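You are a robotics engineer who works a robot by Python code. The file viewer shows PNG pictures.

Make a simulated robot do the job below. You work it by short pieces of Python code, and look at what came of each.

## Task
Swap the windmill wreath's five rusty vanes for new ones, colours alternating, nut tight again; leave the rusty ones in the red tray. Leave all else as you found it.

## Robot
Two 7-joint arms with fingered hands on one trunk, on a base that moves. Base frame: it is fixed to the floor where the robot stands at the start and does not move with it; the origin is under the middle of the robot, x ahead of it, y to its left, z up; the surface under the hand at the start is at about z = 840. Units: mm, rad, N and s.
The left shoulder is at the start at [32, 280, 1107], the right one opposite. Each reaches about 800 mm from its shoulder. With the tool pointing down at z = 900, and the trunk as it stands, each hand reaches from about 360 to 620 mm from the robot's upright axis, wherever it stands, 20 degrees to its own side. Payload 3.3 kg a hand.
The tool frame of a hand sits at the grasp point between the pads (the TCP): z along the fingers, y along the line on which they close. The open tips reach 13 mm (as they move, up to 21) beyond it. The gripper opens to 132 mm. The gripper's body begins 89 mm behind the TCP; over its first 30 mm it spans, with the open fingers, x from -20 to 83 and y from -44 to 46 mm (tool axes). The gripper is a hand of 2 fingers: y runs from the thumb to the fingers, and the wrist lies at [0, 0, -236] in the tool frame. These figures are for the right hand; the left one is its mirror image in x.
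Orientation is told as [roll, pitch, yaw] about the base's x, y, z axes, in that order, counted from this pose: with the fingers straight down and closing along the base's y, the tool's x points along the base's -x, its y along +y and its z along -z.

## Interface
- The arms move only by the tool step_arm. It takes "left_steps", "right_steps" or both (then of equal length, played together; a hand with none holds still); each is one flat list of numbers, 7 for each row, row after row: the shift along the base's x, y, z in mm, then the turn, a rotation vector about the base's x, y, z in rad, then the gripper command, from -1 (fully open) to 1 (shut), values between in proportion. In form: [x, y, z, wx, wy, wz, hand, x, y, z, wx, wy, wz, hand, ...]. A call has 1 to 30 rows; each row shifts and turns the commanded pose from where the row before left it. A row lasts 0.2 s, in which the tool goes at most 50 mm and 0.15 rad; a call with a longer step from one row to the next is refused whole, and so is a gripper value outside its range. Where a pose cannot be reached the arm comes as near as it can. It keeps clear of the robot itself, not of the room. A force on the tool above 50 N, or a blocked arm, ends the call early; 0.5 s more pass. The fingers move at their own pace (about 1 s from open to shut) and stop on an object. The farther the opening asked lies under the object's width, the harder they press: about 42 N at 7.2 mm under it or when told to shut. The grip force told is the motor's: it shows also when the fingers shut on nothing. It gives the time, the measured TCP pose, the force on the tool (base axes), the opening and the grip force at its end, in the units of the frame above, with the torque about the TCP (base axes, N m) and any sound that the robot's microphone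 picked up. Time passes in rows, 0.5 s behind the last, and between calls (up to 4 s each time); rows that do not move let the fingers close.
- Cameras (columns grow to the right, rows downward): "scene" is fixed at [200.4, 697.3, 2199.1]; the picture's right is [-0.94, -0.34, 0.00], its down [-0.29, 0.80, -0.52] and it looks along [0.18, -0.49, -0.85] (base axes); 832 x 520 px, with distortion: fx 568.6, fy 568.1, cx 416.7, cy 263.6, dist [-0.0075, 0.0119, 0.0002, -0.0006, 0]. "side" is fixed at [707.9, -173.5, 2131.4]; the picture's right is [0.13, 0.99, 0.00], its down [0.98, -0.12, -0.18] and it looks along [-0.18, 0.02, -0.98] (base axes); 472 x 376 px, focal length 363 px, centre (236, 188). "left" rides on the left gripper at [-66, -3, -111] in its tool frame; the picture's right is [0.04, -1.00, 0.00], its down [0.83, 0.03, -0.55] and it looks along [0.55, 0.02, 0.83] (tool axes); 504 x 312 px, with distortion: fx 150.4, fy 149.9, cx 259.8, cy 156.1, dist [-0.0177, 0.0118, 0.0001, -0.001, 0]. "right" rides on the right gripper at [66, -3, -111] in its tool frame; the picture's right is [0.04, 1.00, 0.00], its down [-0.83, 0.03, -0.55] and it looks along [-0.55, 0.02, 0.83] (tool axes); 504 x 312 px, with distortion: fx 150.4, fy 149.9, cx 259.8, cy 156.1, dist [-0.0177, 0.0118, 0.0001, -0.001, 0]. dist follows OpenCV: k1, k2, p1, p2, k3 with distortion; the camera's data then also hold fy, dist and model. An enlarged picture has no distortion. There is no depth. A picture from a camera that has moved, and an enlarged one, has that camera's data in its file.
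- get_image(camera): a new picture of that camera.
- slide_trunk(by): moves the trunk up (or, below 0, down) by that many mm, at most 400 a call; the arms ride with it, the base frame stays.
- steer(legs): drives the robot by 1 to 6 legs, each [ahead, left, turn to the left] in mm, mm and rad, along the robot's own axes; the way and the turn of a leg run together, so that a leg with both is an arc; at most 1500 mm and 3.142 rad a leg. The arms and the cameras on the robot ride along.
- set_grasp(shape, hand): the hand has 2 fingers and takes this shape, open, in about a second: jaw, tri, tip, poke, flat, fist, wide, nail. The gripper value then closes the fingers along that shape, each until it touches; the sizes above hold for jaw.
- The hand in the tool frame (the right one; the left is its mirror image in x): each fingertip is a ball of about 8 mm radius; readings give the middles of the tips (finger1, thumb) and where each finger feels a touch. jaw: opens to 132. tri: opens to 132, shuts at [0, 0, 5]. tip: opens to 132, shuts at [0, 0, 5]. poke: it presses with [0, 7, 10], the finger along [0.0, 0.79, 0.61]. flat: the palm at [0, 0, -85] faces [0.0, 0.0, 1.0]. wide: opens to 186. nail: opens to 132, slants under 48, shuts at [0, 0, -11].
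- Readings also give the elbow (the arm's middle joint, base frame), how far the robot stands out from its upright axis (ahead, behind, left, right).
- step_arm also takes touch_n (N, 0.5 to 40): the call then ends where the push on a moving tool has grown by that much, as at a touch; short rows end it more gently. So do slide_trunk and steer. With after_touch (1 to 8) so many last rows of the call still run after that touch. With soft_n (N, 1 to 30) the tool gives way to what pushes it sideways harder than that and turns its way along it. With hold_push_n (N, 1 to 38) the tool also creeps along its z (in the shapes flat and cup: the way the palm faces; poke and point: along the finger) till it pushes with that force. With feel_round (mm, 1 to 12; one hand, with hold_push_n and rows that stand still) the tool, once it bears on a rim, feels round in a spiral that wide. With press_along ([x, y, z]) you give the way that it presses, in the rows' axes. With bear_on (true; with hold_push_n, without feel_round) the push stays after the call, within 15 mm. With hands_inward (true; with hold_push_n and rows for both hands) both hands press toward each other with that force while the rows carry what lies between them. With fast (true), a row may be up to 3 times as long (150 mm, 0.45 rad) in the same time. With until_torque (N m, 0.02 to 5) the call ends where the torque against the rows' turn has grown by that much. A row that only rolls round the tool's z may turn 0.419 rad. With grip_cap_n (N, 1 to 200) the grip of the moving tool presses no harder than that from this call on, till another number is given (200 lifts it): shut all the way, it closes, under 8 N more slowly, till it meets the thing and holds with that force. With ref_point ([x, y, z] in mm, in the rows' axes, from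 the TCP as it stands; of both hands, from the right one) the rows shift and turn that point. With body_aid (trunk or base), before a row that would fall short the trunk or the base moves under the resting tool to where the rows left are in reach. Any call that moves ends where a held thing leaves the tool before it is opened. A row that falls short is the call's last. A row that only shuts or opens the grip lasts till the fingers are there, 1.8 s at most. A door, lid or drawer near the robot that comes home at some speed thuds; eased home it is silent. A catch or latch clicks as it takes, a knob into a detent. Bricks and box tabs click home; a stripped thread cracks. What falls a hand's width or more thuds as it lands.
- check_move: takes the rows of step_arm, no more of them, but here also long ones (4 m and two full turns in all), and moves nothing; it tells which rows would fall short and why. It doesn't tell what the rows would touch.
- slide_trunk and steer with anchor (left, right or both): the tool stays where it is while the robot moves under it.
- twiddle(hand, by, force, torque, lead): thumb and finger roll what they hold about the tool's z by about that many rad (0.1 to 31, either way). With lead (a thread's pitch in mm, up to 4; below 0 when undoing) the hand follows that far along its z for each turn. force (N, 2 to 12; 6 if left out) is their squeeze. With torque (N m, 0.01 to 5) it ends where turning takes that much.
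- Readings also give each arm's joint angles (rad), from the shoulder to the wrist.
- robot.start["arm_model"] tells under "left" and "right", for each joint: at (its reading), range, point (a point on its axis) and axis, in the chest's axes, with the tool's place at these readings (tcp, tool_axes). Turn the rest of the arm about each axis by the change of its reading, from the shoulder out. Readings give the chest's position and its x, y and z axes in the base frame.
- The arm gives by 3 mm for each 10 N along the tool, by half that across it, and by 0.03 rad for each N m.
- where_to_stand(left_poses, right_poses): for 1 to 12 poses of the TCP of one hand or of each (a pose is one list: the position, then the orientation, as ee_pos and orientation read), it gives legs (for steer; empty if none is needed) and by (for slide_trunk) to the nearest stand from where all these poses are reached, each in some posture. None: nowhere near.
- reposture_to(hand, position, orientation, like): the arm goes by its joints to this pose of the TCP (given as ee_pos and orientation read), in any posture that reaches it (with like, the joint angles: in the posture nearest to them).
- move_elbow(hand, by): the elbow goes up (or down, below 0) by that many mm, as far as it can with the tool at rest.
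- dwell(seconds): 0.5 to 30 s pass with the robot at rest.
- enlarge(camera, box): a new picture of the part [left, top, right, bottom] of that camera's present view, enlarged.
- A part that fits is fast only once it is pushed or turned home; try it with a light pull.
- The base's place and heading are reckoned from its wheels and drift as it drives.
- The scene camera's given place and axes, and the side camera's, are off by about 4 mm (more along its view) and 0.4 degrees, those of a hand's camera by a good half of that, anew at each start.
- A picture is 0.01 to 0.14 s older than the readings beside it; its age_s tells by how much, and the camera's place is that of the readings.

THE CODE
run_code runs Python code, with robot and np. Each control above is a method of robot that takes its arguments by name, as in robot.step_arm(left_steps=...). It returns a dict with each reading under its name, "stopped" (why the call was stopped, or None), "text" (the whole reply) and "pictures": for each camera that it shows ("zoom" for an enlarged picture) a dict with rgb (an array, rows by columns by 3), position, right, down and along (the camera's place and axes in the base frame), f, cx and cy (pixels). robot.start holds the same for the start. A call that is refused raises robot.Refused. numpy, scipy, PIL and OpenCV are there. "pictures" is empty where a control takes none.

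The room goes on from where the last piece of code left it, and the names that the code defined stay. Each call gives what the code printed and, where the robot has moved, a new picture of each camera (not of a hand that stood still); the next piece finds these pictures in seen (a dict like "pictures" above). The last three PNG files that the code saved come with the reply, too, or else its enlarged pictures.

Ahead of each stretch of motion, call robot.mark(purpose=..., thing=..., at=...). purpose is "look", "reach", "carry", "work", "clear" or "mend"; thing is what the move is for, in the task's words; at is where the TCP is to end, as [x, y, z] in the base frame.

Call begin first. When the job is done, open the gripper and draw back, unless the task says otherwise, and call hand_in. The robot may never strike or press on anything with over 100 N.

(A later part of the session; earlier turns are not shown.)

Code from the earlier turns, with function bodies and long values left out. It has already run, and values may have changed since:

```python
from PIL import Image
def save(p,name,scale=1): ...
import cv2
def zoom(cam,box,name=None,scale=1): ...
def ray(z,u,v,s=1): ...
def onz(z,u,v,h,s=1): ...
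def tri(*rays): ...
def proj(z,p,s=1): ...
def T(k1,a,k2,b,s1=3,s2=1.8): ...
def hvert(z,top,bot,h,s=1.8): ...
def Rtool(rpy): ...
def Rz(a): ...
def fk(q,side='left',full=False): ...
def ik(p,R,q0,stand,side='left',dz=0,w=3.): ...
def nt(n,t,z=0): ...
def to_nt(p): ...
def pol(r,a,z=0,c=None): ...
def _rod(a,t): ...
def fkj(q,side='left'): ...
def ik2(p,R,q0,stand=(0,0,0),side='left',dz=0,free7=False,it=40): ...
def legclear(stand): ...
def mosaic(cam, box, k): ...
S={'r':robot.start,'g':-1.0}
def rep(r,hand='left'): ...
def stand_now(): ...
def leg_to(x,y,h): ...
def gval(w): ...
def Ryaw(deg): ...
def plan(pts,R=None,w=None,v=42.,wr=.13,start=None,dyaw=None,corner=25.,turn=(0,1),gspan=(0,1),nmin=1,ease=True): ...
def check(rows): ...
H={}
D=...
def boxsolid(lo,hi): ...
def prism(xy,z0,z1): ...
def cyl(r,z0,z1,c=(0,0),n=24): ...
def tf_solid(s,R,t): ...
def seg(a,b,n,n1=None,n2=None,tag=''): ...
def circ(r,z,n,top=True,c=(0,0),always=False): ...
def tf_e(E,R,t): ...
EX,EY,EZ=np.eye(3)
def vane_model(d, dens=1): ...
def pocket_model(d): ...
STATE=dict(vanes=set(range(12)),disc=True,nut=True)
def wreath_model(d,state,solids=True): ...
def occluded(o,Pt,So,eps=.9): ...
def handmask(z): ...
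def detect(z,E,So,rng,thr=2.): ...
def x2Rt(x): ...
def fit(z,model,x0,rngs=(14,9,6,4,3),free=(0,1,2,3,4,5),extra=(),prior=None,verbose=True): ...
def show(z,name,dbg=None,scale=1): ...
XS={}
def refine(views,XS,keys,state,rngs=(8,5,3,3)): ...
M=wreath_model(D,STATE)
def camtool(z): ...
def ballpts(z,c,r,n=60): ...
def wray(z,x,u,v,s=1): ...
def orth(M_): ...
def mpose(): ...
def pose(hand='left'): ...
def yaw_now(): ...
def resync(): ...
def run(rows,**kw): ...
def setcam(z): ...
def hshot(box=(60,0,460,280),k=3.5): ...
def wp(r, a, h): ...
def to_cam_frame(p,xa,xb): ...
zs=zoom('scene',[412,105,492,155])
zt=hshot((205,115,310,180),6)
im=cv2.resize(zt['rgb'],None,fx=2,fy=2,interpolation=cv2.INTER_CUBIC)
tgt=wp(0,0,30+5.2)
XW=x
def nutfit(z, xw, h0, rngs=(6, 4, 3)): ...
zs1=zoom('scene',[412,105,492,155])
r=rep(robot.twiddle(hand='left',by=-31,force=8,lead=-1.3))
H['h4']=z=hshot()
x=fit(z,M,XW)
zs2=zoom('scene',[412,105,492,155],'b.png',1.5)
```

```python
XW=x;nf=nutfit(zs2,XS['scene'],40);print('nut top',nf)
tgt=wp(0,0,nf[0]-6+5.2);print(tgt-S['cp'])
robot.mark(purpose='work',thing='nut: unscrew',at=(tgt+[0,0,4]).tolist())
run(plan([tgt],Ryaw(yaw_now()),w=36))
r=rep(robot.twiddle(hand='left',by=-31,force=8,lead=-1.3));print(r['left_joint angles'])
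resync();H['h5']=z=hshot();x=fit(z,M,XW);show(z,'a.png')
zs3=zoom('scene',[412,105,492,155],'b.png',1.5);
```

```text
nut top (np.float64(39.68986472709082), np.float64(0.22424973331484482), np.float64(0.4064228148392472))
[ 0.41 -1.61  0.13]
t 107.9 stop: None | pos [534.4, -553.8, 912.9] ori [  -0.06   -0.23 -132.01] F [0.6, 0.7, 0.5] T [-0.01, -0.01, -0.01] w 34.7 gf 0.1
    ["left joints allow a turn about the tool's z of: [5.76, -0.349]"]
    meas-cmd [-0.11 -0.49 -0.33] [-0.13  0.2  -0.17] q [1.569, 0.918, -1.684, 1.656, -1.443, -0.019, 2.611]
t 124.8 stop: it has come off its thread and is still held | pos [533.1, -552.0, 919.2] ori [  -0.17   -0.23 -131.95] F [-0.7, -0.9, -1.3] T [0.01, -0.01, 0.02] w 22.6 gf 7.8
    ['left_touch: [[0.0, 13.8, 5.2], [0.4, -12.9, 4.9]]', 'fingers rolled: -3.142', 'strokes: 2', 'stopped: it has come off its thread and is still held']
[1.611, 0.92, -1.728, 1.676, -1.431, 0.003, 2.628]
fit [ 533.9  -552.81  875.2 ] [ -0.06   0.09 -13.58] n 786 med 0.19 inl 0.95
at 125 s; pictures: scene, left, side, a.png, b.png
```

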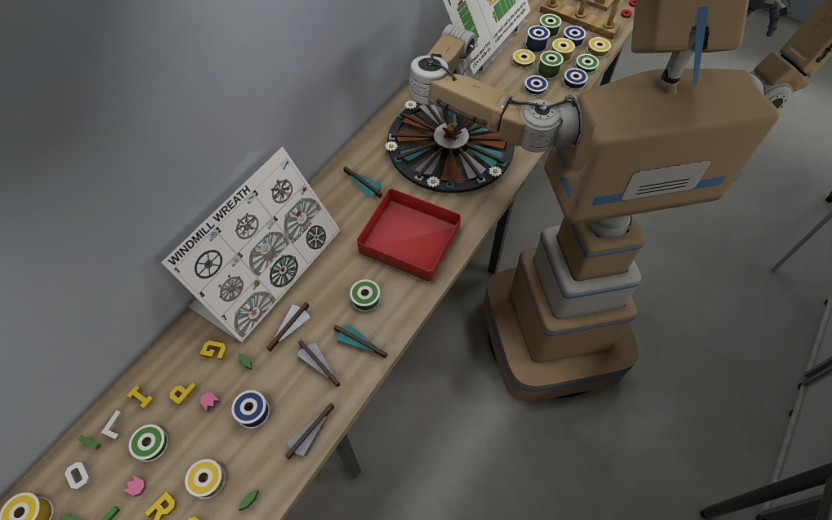

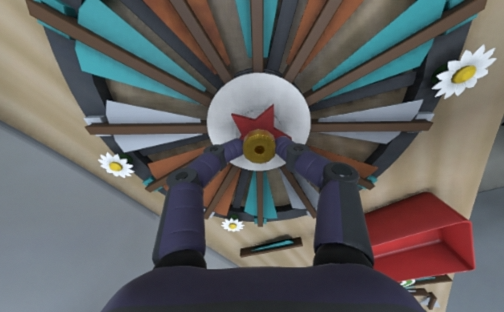

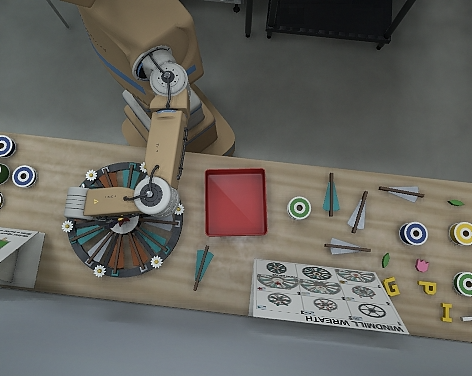

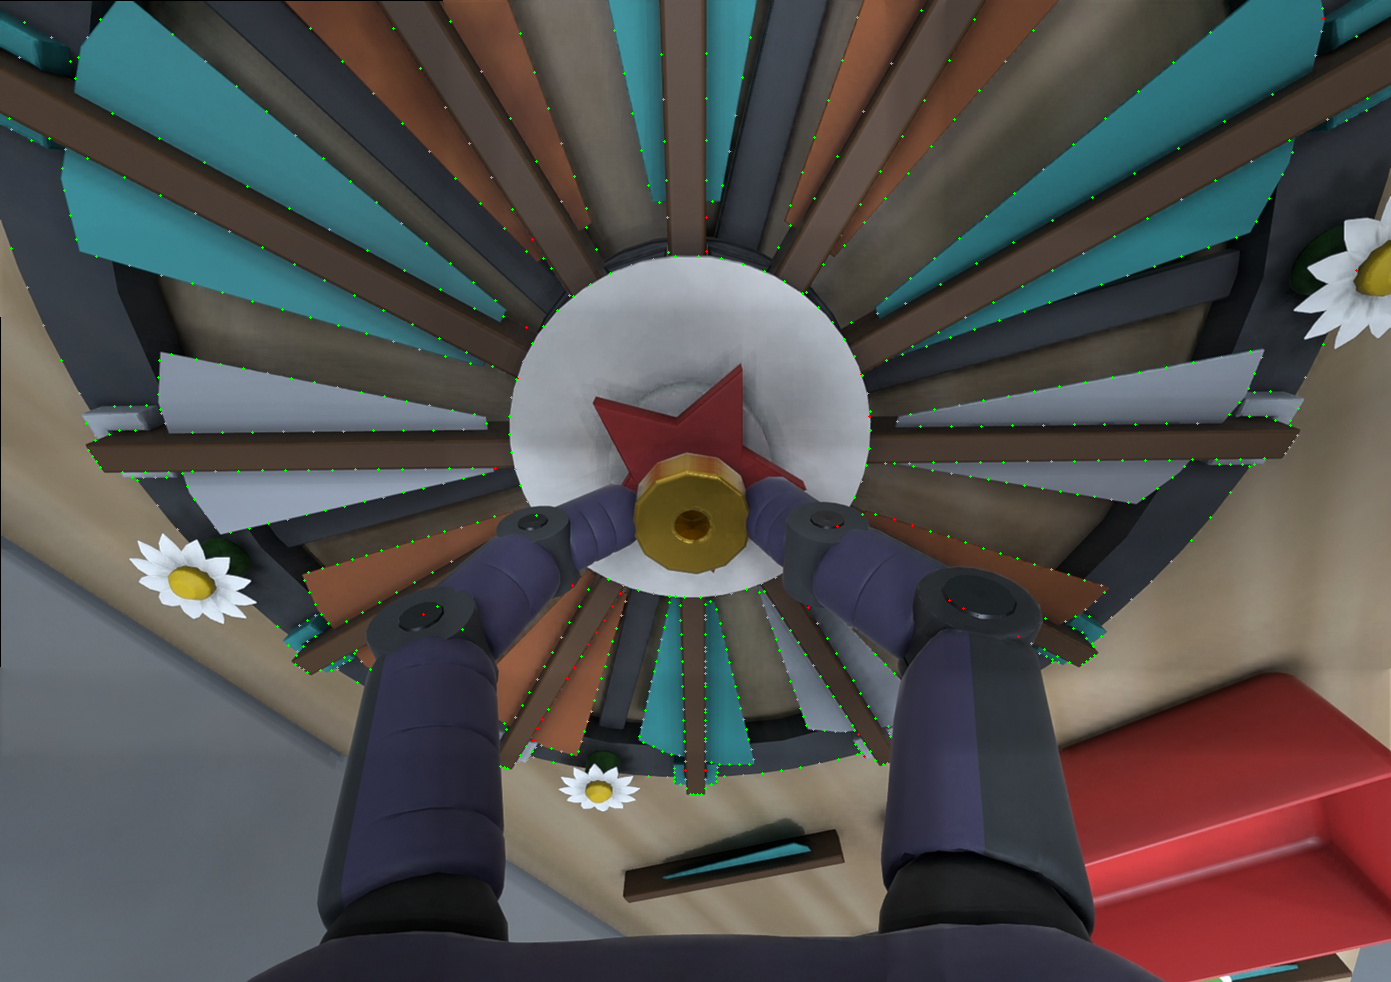

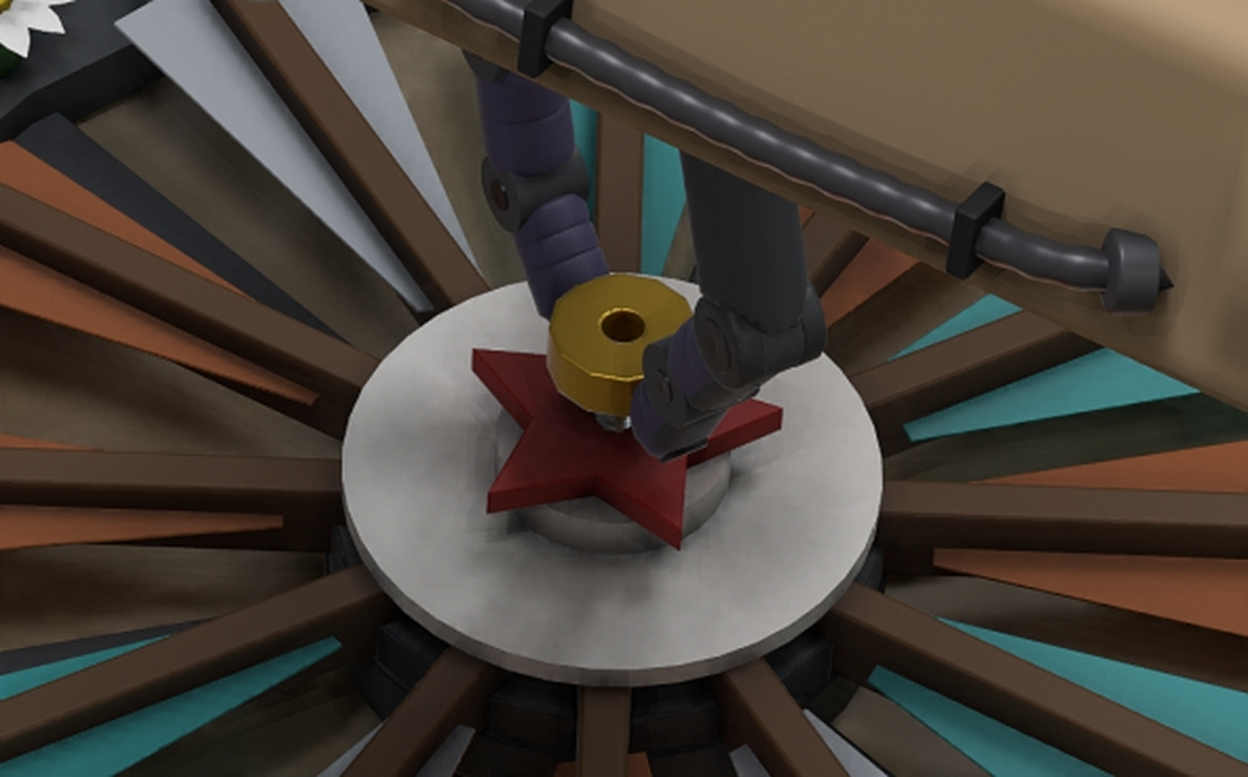

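```python
XW=x
g1=robot.get_image(camera='side')['pictures']['side'];g2=robot.get_image(camera='scene')['pictures']['scene']
for a,b in [((24,177),(536,84)),((3,147),(575,76))]:
    p,e=tri(ray(g1,*a),ray(g2,*b));print('spool',p,to_nt(p),e)
OFF=np.array([XW[0]-532.4,XW[1]+544.6,0]);print(OFF)
ZT=XW[2]-31.5-.6;print('table',ZT)
PK={'nut':nt(52,-585)+OFF,'star':nt(165,-642)+OFF,'disc':nt(75,-690)+OFF}
for k,p in PK.items():
    print(k,p,np.linalg.norm((p-XW[:3])[:2]))
    for y in (166.7,76.7):
        rows=plan([S['cp']+[0,0,30],p+[0,0,930],p+[0,0,852]],Ryaw(y));check(rows)
```

```text
spool [ 337.48 -895.67  849.91] [ 155.86 -793.08] [1.390408376366584, 1.3904083763667376]
spool [ 220.   -960.4   865.74] [  56.58 -883.27] [0.3762930675084919, 0.376293067508374]
[ 1.5  -8.21  0.  ]
table 843.0978347953659
nut [ 286.16 -677.4     0.  ] 277.29807880318197
check 11 every row is in reach
left fingertips at the last pose, as now bent (base frame): [[282.0, -698.0, 847.0], [291.0, -659.0, 847.0]]
check 22 every row is in reach
left fingertips at the last pose, as now bent (base frame): [[267.0, -674.0, 846.0], [306.0, -684.0, 846.0]]
star [ 382.88 -759.04    0.  ] 255.60802948887084
check 10 every row is in reach
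left fingertips at the last pose, as now bent (base frame): [[379.0, -780.0, 846.0], [388.0, -741.0, 846.0]]
check 22 every row is in reach
left fingertips at the last pose, as now bent (base frame): [[364.0, -756.0, 846.0], [403.0, -765.0, 846.0]]
disc [ 284.2  -784.88    0.  ] 340.8793846451073
check 12 left hand would fall short: row 11, 12 (row 11: the arm would meet the robot's body; short by 19.0 mm and 0.052 rad; the last pose is in reach with the trunk moved by -50.0 mm; with body_aid the robot looks for a place from which the rows are in reach)
left fingertips at the last pose, as now bent (base frame): [[281.0, -806.0, 847.0], [290.0, -767.0, 847.0]]
check 22 left hand would fall short: row 20, 21, 22 (row 20: the arm would meet the robot's body; short by 7.0 mm and 0.035 rad; the last pose is in reach with the trunk moved by -50.0 mm; with body_aid the robot looks for a place from which the rows are in reach)
left fingertips at the last pose, as now bent (base frame): [[265.0, -782.0, 846.0], [304.0, -791.0, 846.0]]
at 125 s; pictures: scene, side
```

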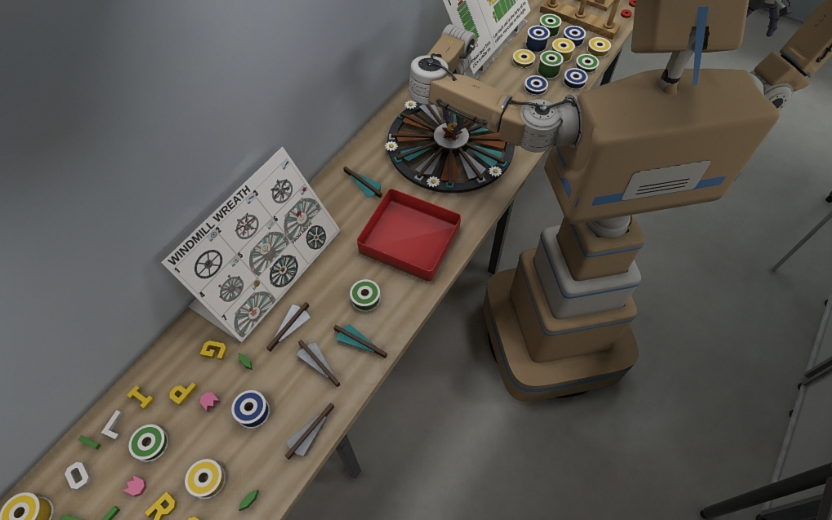

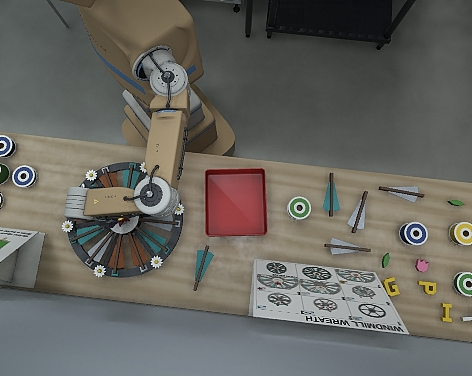

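```python
PK={'nut':nt(47,-547)+OFF,'star':nt(57,-625)+OFF,'disc':nt(150,-674)+OFF}
ok=True
for k,y in (('nut',166.7),('star',130.7),('disc',120)):
    p=PK[k];t=check(plan([S['cp']+[0,0,30],p+[0,0,930],p+[0,0,852]],Ryaw(y)));ok&='every row' in t
if ok:
    S['g']=1.;p=PK['nut']
    robot.mark(purpose='carry',thing='nut',at=(p+[0,0,857]).tolist())
    r=run(plan([S['cp']+[0,0,28],p+[0,0,935],p+[0,0,864]],Ryaw(166.7),corner=28,v=38,turn=(.08,.85)),grip_cap_n=8)
    r=run([[0,0,-2.5,0,0,0,1]]*6,touch_n=2)
    H['h6']=z=hshot();save(z,'a.png')
    zs4=zoom('scene',[412,105,492,155],'b.png',1.5)
```

```text
check 10 every row is in reach
left fingertips at the last pose, as now bent (base frame): [[286.0, -660.0, 846.0], [295.0, -621.0, 846.0]]
check 15 every row is in reach
left fingertips at the last pose, as now bent (base frame): [[268.0, -732.0, 846.0], [298.0, -706.0, 846.0]]
check 17 every row is in reach
left fingertips at the last pose, as now bent (base frame): [[344.0, -798.0, 847.0], [379.0, -778.0, 847.0]]
t 128.6 stop: None | pos [291.4, -640.6, 863.6] ori [  0.17   0.06 167.13] F [-0.4, 0.4, -0.2] T [0.03, 0.03, 0.0] w 22.6 gf 8.4
    ['left_touch: [[-0.5, 14.3, 4.7], [0.5, -13.3, 4.9]]', "left joints allow a turn about the tool's z of: [5.585, -0.698]"]
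    meas-cmd [ 1.29 -1.32 -0.4 ] [-0.18 -0.02  0.43] q [1.628, 0.187, -2.011, 1.782, -1.138, -0.051, 2.382]
t 130.2 stop: stopped in row 6 (left hand): the force on the tool changed by as much as was asked; the commanded pose now lies on the row's line, as far along as the tool got | pos [291.0, -640.5, 854.9] ori [  0.17   0.06 167.13] F [-0.4, -0.1, 0.5] T [0.05, 0.0, 0.02] w 23.2 gf 7.8
    ['left_touch: [[0.5, 14.9, 4.7], [-1.4, -13.7, 5.4]]', "left joints allow a turn about the tool's z of: [5.585, -0.698]", "stopped in row 6 (left hand): the force on the tool changed by as much as was asked; the commanded pose now lies on the row's line, as far along as the tool got"]
at 130 s; pictures: scene, left, side, a.png, b.png
```

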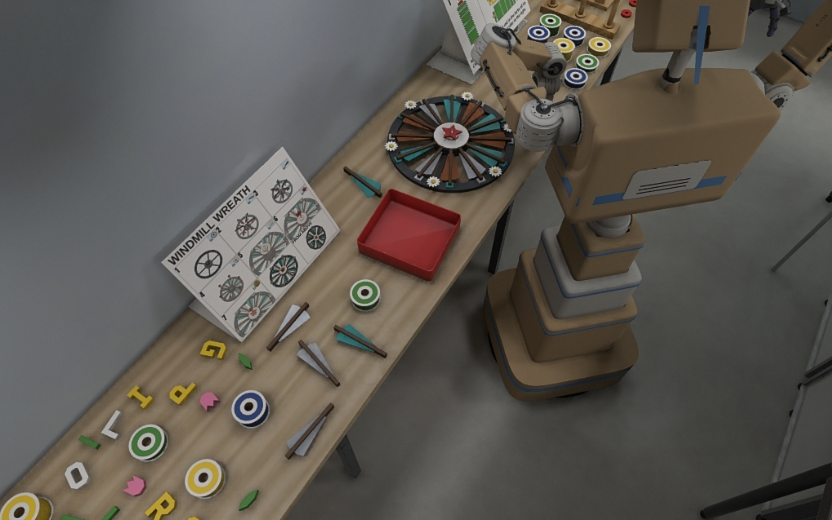

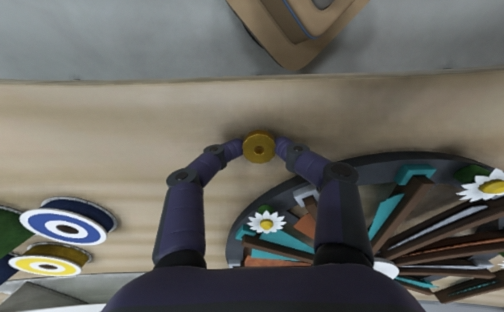

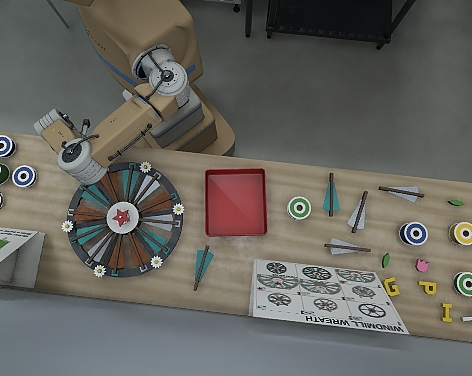

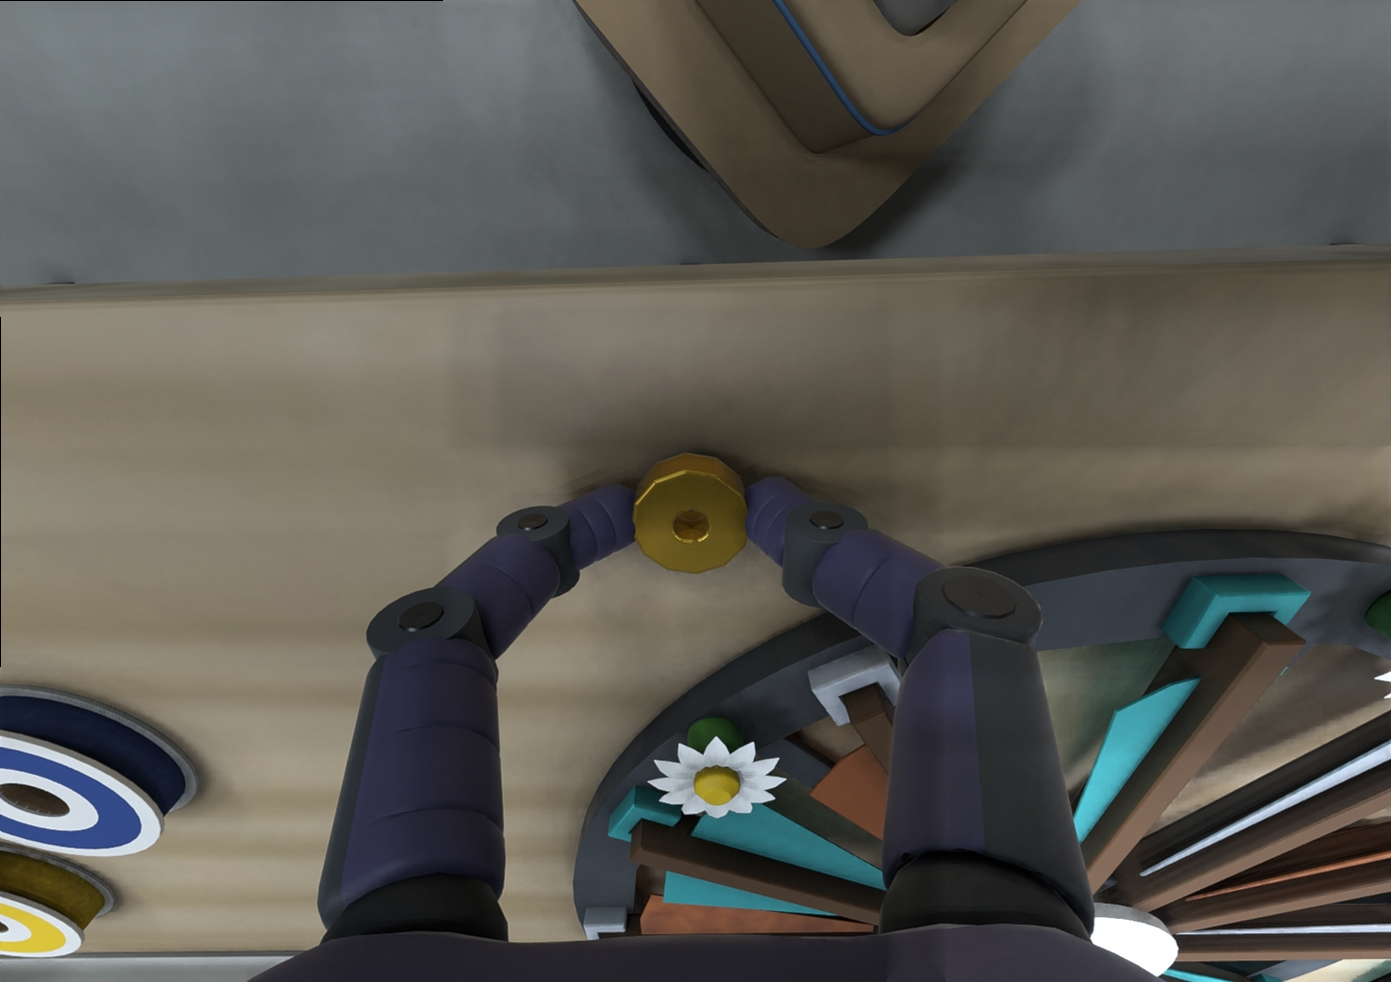

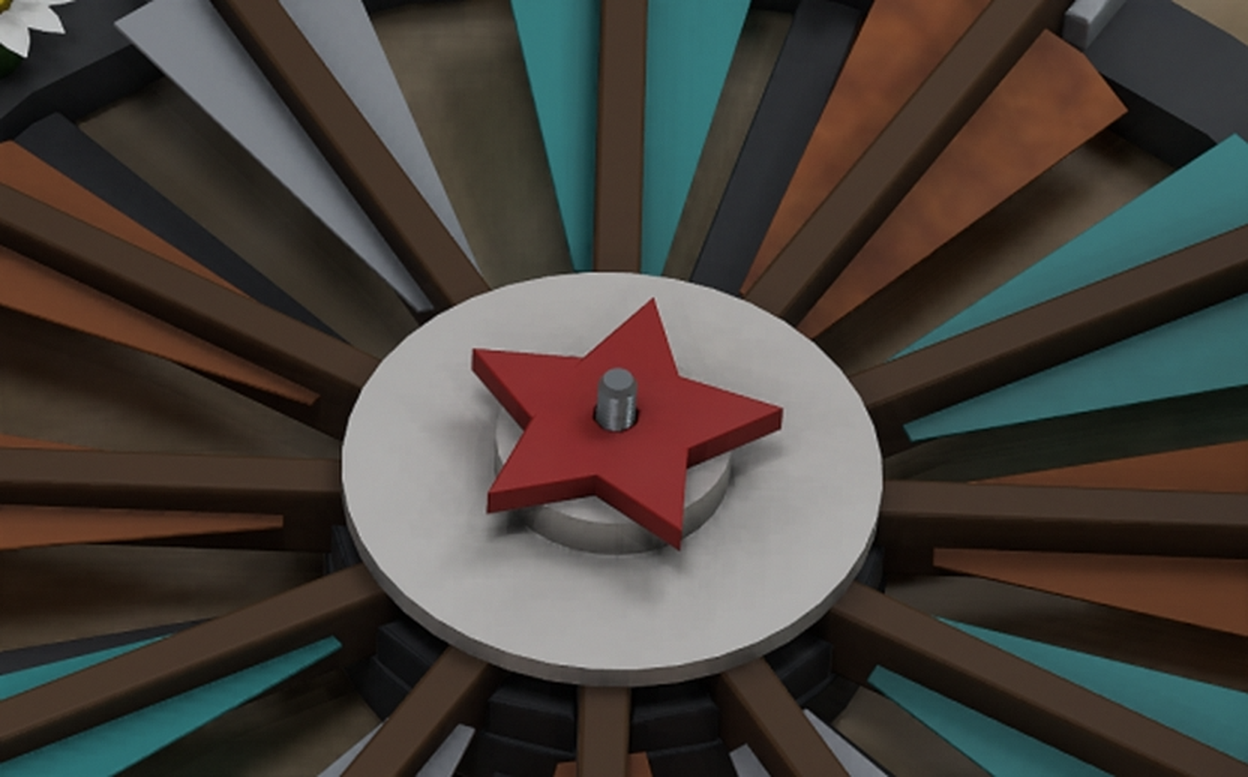

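```python
print(S['r']['left_fingertips'])
zt=hshot((205,115,310,180),6);im=cv2.resize(zt['rgb'],None,fx=2,fy=2,interpolation=cv2.INTER_CUBIC);im=(255*(im/255.)**.7).astype(np.uint8)
for f_ in S['r']['left_fingertips']:
    for p in ballpts(zt,zt['tcp']+zt['R']@f_,8)*2: cv2.circle(im,(int(p[0]),int(p[1])),1,(0,255,0),-1)
Image.fromarray(im).save('b.png')
def wz(z,x,u,v,h,s=1):
    o,d=wray(z,x,u,v,s);return o+d*(h-o[2])/d[2]
def axis_h(z,x,u,v,s=1): return tri((np.zeros(3),EZ),wray(z,x,u,v,s))
print('bolt top',axis_h(zs4,XS['scene'],618,379,1.5),'star hole',axis_h(zs4,XS['scene'],616.5,416,1.5))
for uv in [(680,376),(688,449),(596,475),(529,417),(584,358)]: p=wz(zs4,XS['scene'],*uv,20.2,1.5);print('notch',p,np.hypot(*p[:2]))
p=wz(zs4,XS['scene'],780,409,20.2,1.5);print('star thick',20.2-tri((p,EZ),wray(zs4,XS['scene'],780,427,1.5))[0][2])
for v_,nm in ((523,'boss top'),(552,'boss foot'),(668,'disc top'),(685,'disc foot')):
    print(nm,[(h,np.hypot(*wz(zs4,XS['scene'],612,v_,h,1.5)[:2]).round(1)) for h in (0,2,4,6,12,14,16)])
zoom('side',[92,192,152,240],'a.png',2.5);
```

```text
[[0.5, 19.2, 5.1], [-0.3, -19.2, 4.6]]
bolt top (array([ 0.01,  0.01, 30.4 ]), [0.011440627703548364, 0.011440627703546924]) star hole (array([-0.08, -0.05, 20.11]), [0.09541989881524807, 0.09541989881526011])
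notch [ -5.27 -16.45  20.2 ] 17.274638793417335
notch [-16.98  -0.05  20.2 ] 16.983239783541496
notch [-5.14 16.07 20.2 ] 16.874997784453534
notch [14.46  9.8  20.2 ] 17.470734854706485
notch [ 13.64 -10.19  20.2 ] 17.02168160143741
star thick 5.014854617227872
boss top [(0, np.float64(9.9)), (2, np.float64(11.8)), (4, np.float64(13.8)), (6, np.float64(15.7)), (12, np.float64(21.5)), (14, np.float64(23.4)), (16, np.float64(25.3))]
boss foot [(0, np.float64(17.9)), (2, np.float64(19.8)), (4, np.float64(21.7)), (6, np.float64(23.6)), (12, np.float64(29.4)), (14, np.float64(31.3)), (16, np.float64(33.2))]
disc top [(0, np.float64(49.4)), (2, np.float64(51.2)), (4, np.float64(53.1)), (6, np.float64(55.0)), (12, np.float64(60.6)), (14, np.float64(62.4)), (16, np.float64(64.3))]
disc foot [(0, np.float64(53.9)), (2, np.float64(55.8)), (4, np.float64(57.6)), (6, np.float64(59.5)), (12, np.float64(65.1)), (14, np.float64(67.0)), (16, np.float64(68.8))]
at 130 s; pictures: b.png, a.png
```

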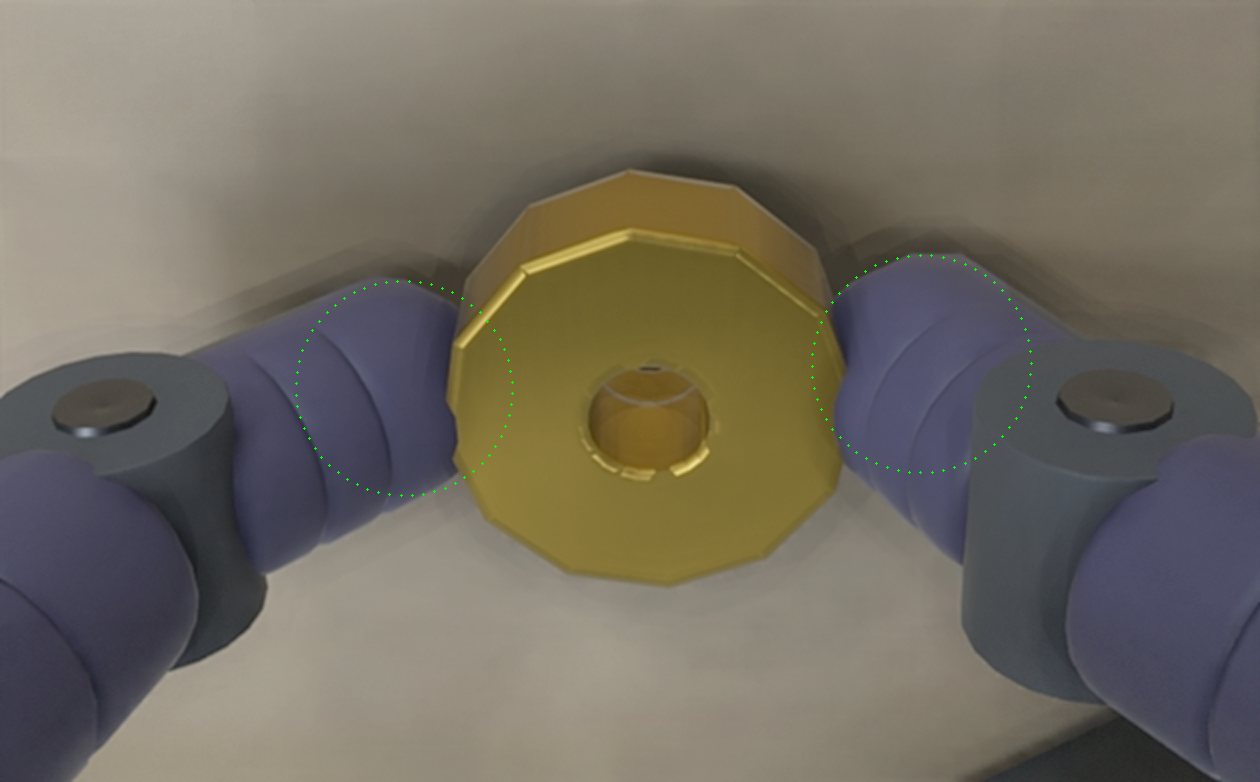

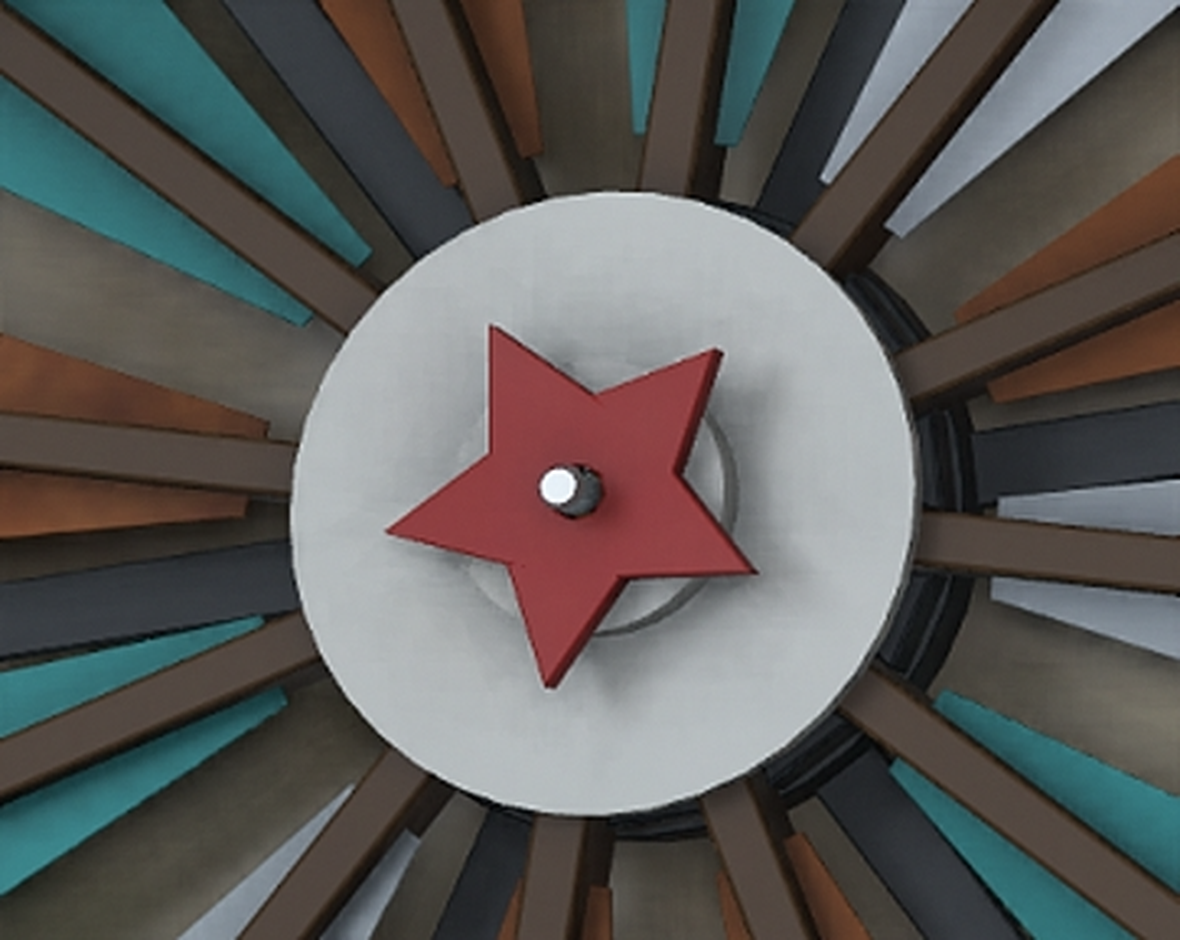

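```python
NUTP=S['cp'].copy()
D.update(br=24.,bz=15.);STATE['nut']=False;M=wreath_model(D,STATE)
robot.mark(purpose='clear',thing='nut',at=(S['cp']+[0,0,30]).tolist())
S['g']=gval(40);run([[0,0,0,0,0,0,gval(40)]])
XW[2]=874.0
tgt=wp(5,144+180,13.4+5.1)
robot.mark(purpose='reach',thing='hub disc with the star',at=tgt.tolist())
r=run(plan([S['cp']+[0,0,75],tgt+[0,0,50],tgt+[0,0,22]],Ryaw(130.6),w=60,corner=35,turn=(.1,.9),gspan=(.1,.6)))
H['h7']=z=hshot();XW=fit(z,M,XW);show(z,'a.png')
```

```text
t 131.5 stop: None | pos [291.1, -640.6, 854.9] ori [  0.17   0.06 167.13] F [0.1, 0.5, 0.0] T [-0.05, -0.01, -0.01] w 42.4 gf 7.3
    ['left_mean force: [-0.31, -0.27, 0.44]', "left joints allow a turn about the tool's z of: [5.585, -0.698]"]
    meas-cmd [ 0.1 -0.1  0. ] [0. 0. 0.] q [1.606, 0.183, -2.021, 1.763, -1.127, -0.068, 2.368]
t 134.6 stop: None | pos [535.5, -555.3, 914.3] ori [ -0.29   0.   130.52] F [-0.8, -0.4, 1.1] T [-0.03, -0.01, 0.01] w 60.0 gf 0.1
    ["left joints allow a turn about the tool's z of: [4.014, -2.094]"]
    meas-cmd [-1.64  1.32 -0.2 ] [ 0.19 -0.22 -0.08] q [1.894, 0.836, -2.222, 1.716, -1.133, 0.14, 1.014]
fit [ 535.09 -556.52  873.88] [ -0.24   0.18 -13.31] n 757 med 0.18 inl 0.96
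at 135 s; pictures: scene, left, side, a.png
```

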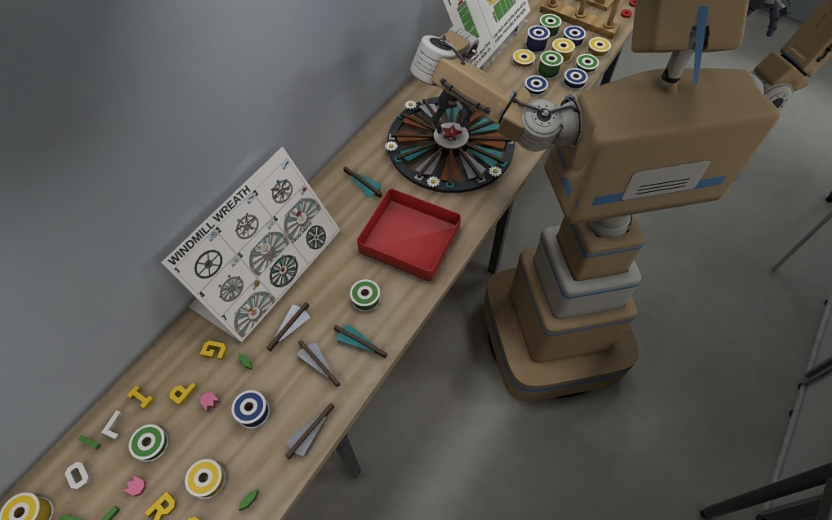

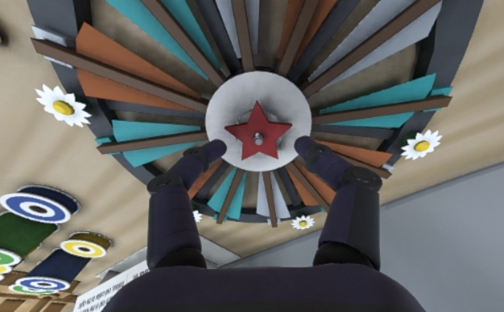

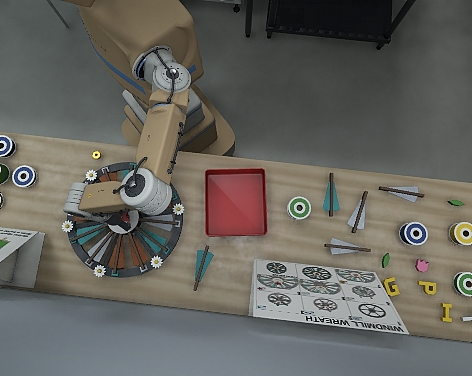

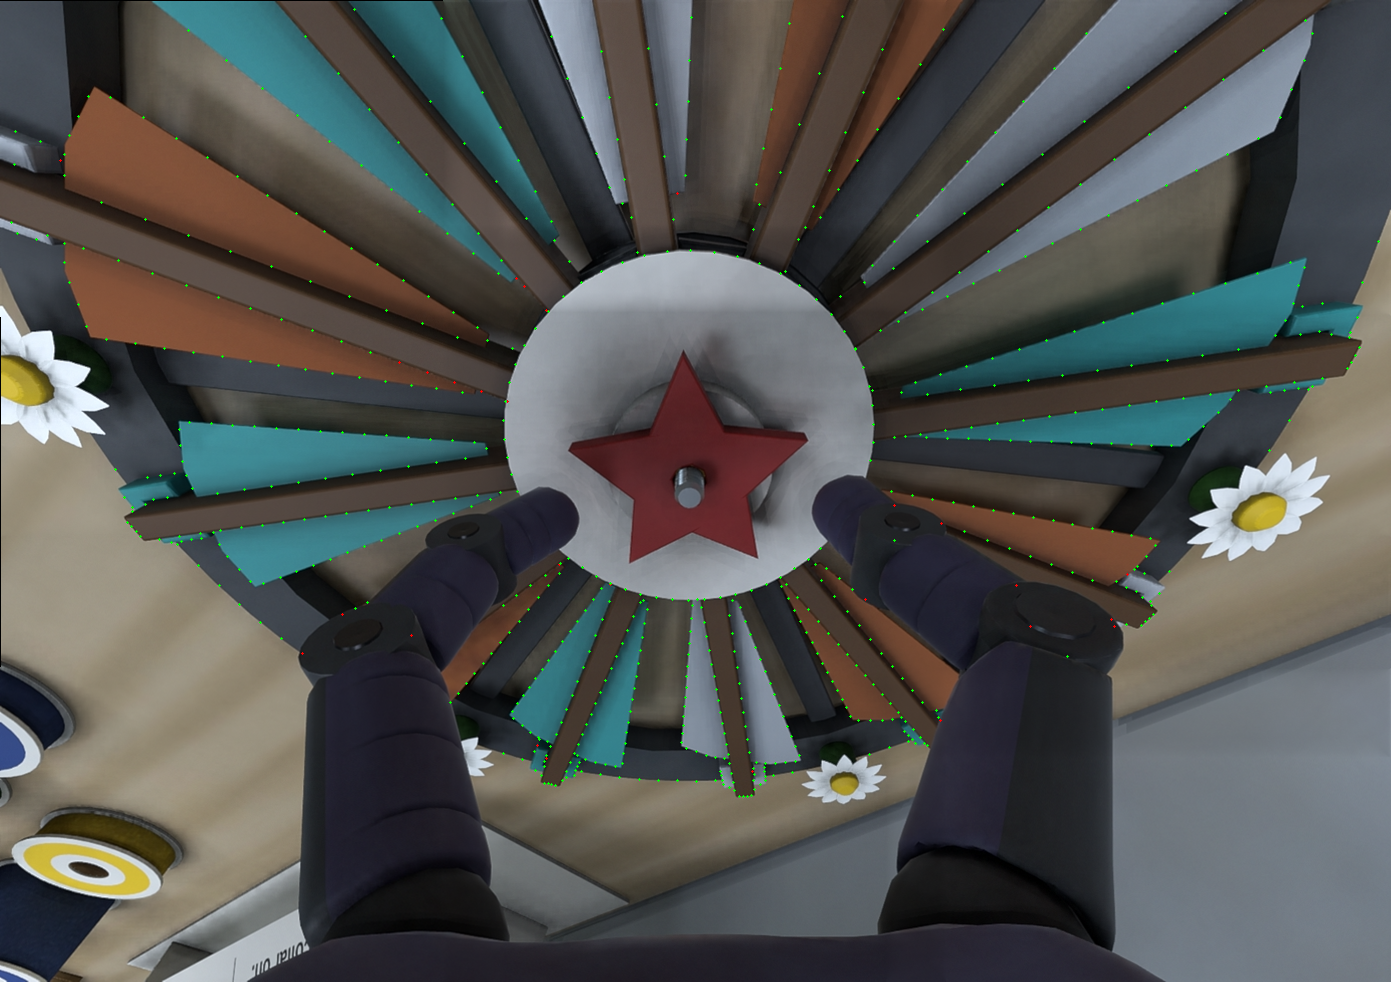

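```python
def in_tool(p): return S['cR'].T@(np.asarray(p)-S['cp'])
tgt=wp(5,144+180,13.6+5.1)
robot.mark(purpose='reach',thing='hub disc with the star',at=tgt.tolist())
r=run(plan([tgt+[0,0,9],tgt],Ryaw(np.degrees(XW[5])+144),w=55,v=9,corner=6))
H['h8']=z=hshot();XW=fit(z,M,XW);show(z,'a.png');print('hub in tool',in_tool(XW[:3]),r['left_fingertips'])
zoom('scene',[412,105,492,155],'b.png',1.5);
```

```text
t 135.7 stop: None | pos [538.2, -559.4, 893.5] ori [ -0.29   0.   130.52] F [0.6, 0.7, 1.9] T [-0.02, 0.08, -0.01] w 54.2 gf 0.1
    ['left_touch: [[-0.2, 34.0, 14.3], -]', "left joints allow a turn about the tool's z of: [4.014, -2.094]"]
    meas-cmd [-0.15  0.91  0.92] [ 0.19 -0.22 -0.17] q [1.826, 0.808, -2.224, 1.653, -1.087, 0.124, 0.99]
fit [ 533.84 -554.43  873.47] [ -0.21   0.15 -13.2 ] n 685 med 0.2 inl 0.95
hub in tool [-7.39 -0.41 19.11] [[0.3, 34.7, 4.9], [0.0, -35.9, 5.5]]
at 136 s; pictures: scene, left, side, a.png, b.png
```

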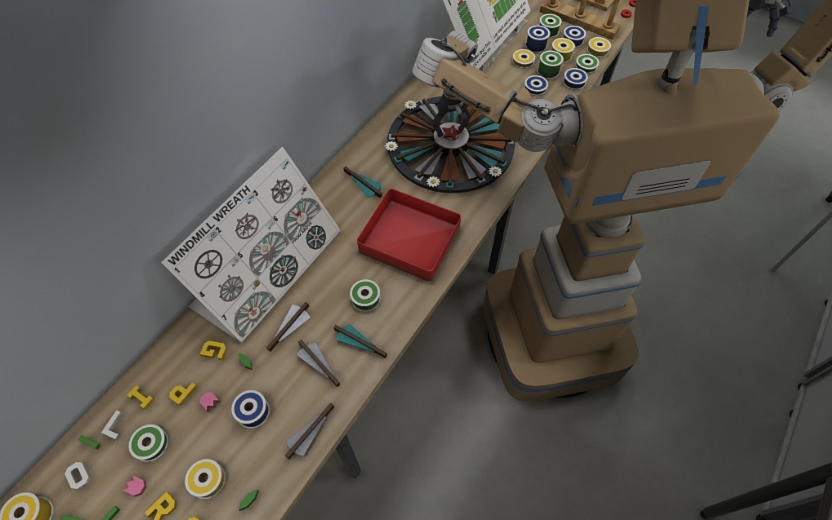

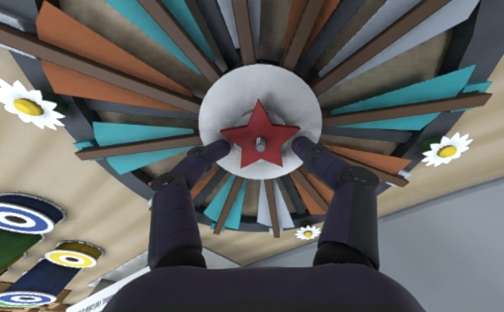

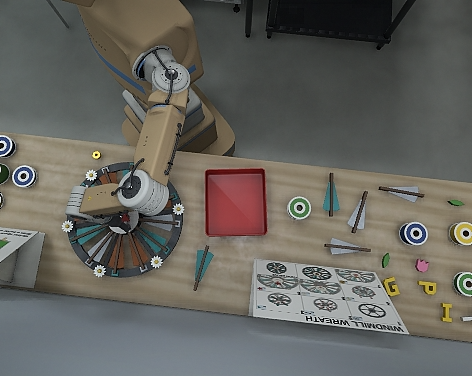

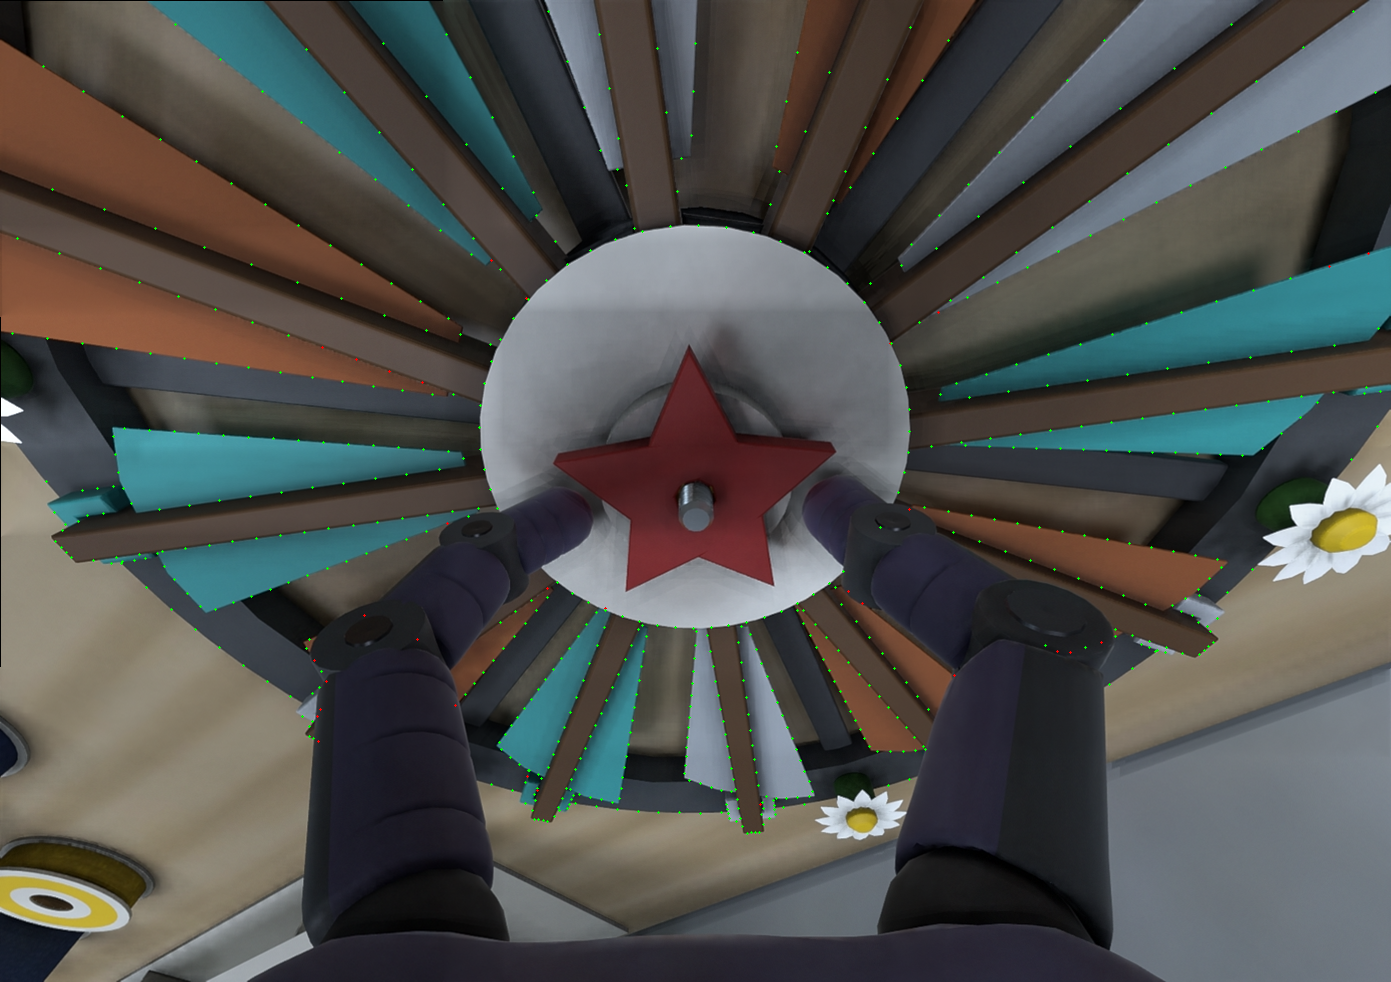

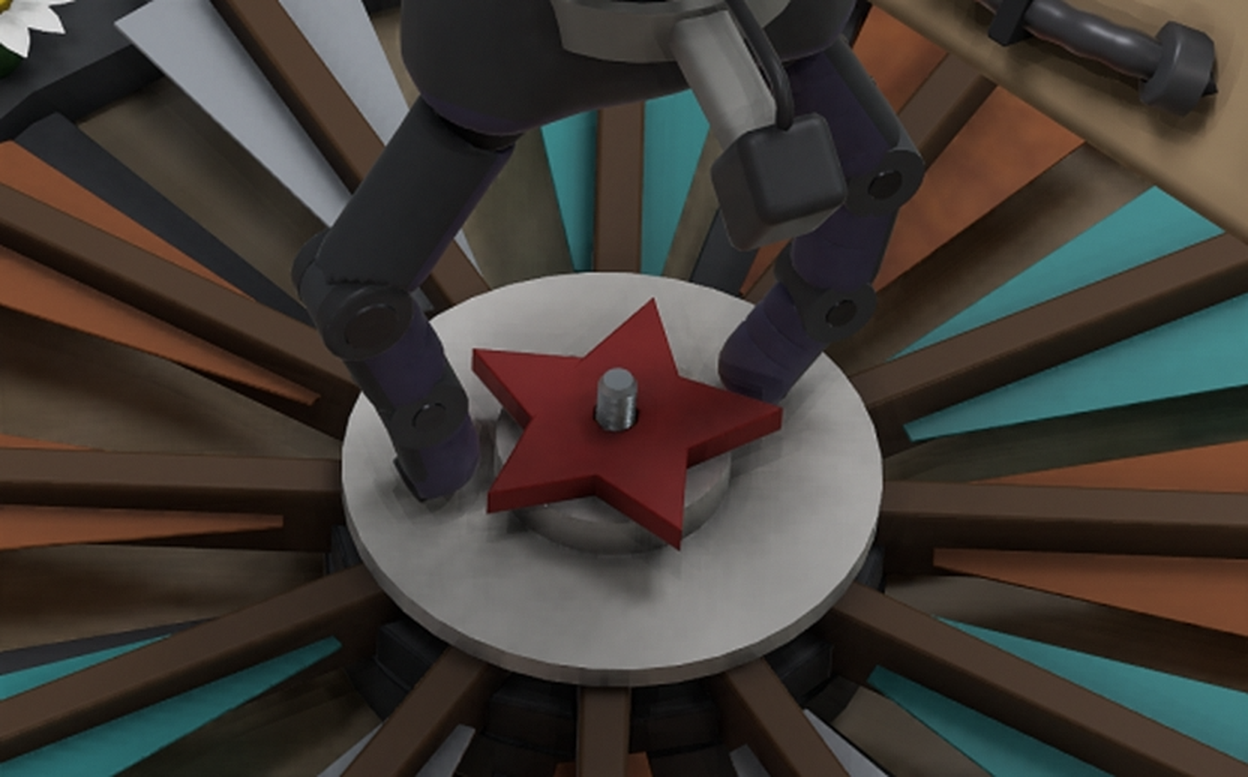

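```python
tgt=wp(5.2,144+180,14.2+5.1)
robot.mark(purpose='reach',thing='hub disc with the star',at=tgt.tolist())
d=tgt-S['cp']
r=run([list(d)+[0,0,0,gval(52)],[0,0,0,0,0,0,1]],grip_cap_n=9)
H['h9']=z=hshot();XW=fit(z,M,XW);print('hub in tool',in_tool(XW[:3]),r['left_fingertips'])
zt=hshot((205,105,310,170),6);save(zt,'a.png',2)
zoom('scene',[412,105,492,155],'b.png',1.5);
```

```text
t 136.7 stop: None | pos [537.8, -559.3, 892.8] ori [ -0.29   0.   130.52] F [2.3, -0.4, 2.2] T [0.01, -0.03, -0.02] w 41.7 gf 9.0
    ['left_touch: [[-0.7, 21.5, 6.3], [-2.6, -23.1, 5.6]]', "left joints allow a turn about the tool's z of: [4.014, -2.094]"]
    meas-cmd [ 0.57 -0.93  0.03] [ 0.19 -0.22 -0.17] q [1.826, 0.812, -2.222, 1.662, -1.087, 0.117, 0.995]
fit [ 533.54 -553.2   874.36] [ -0.22   0.21 -13.17] n 676 med 0.22 inl 0.92
hub in tool [-6.33 -0.57 18.4 ] [[0.0, 25.9, 4.0], [0.1, -28.8, 4.0]]
at 137 s; pictures: scene, left, side, a.png, b.png
```

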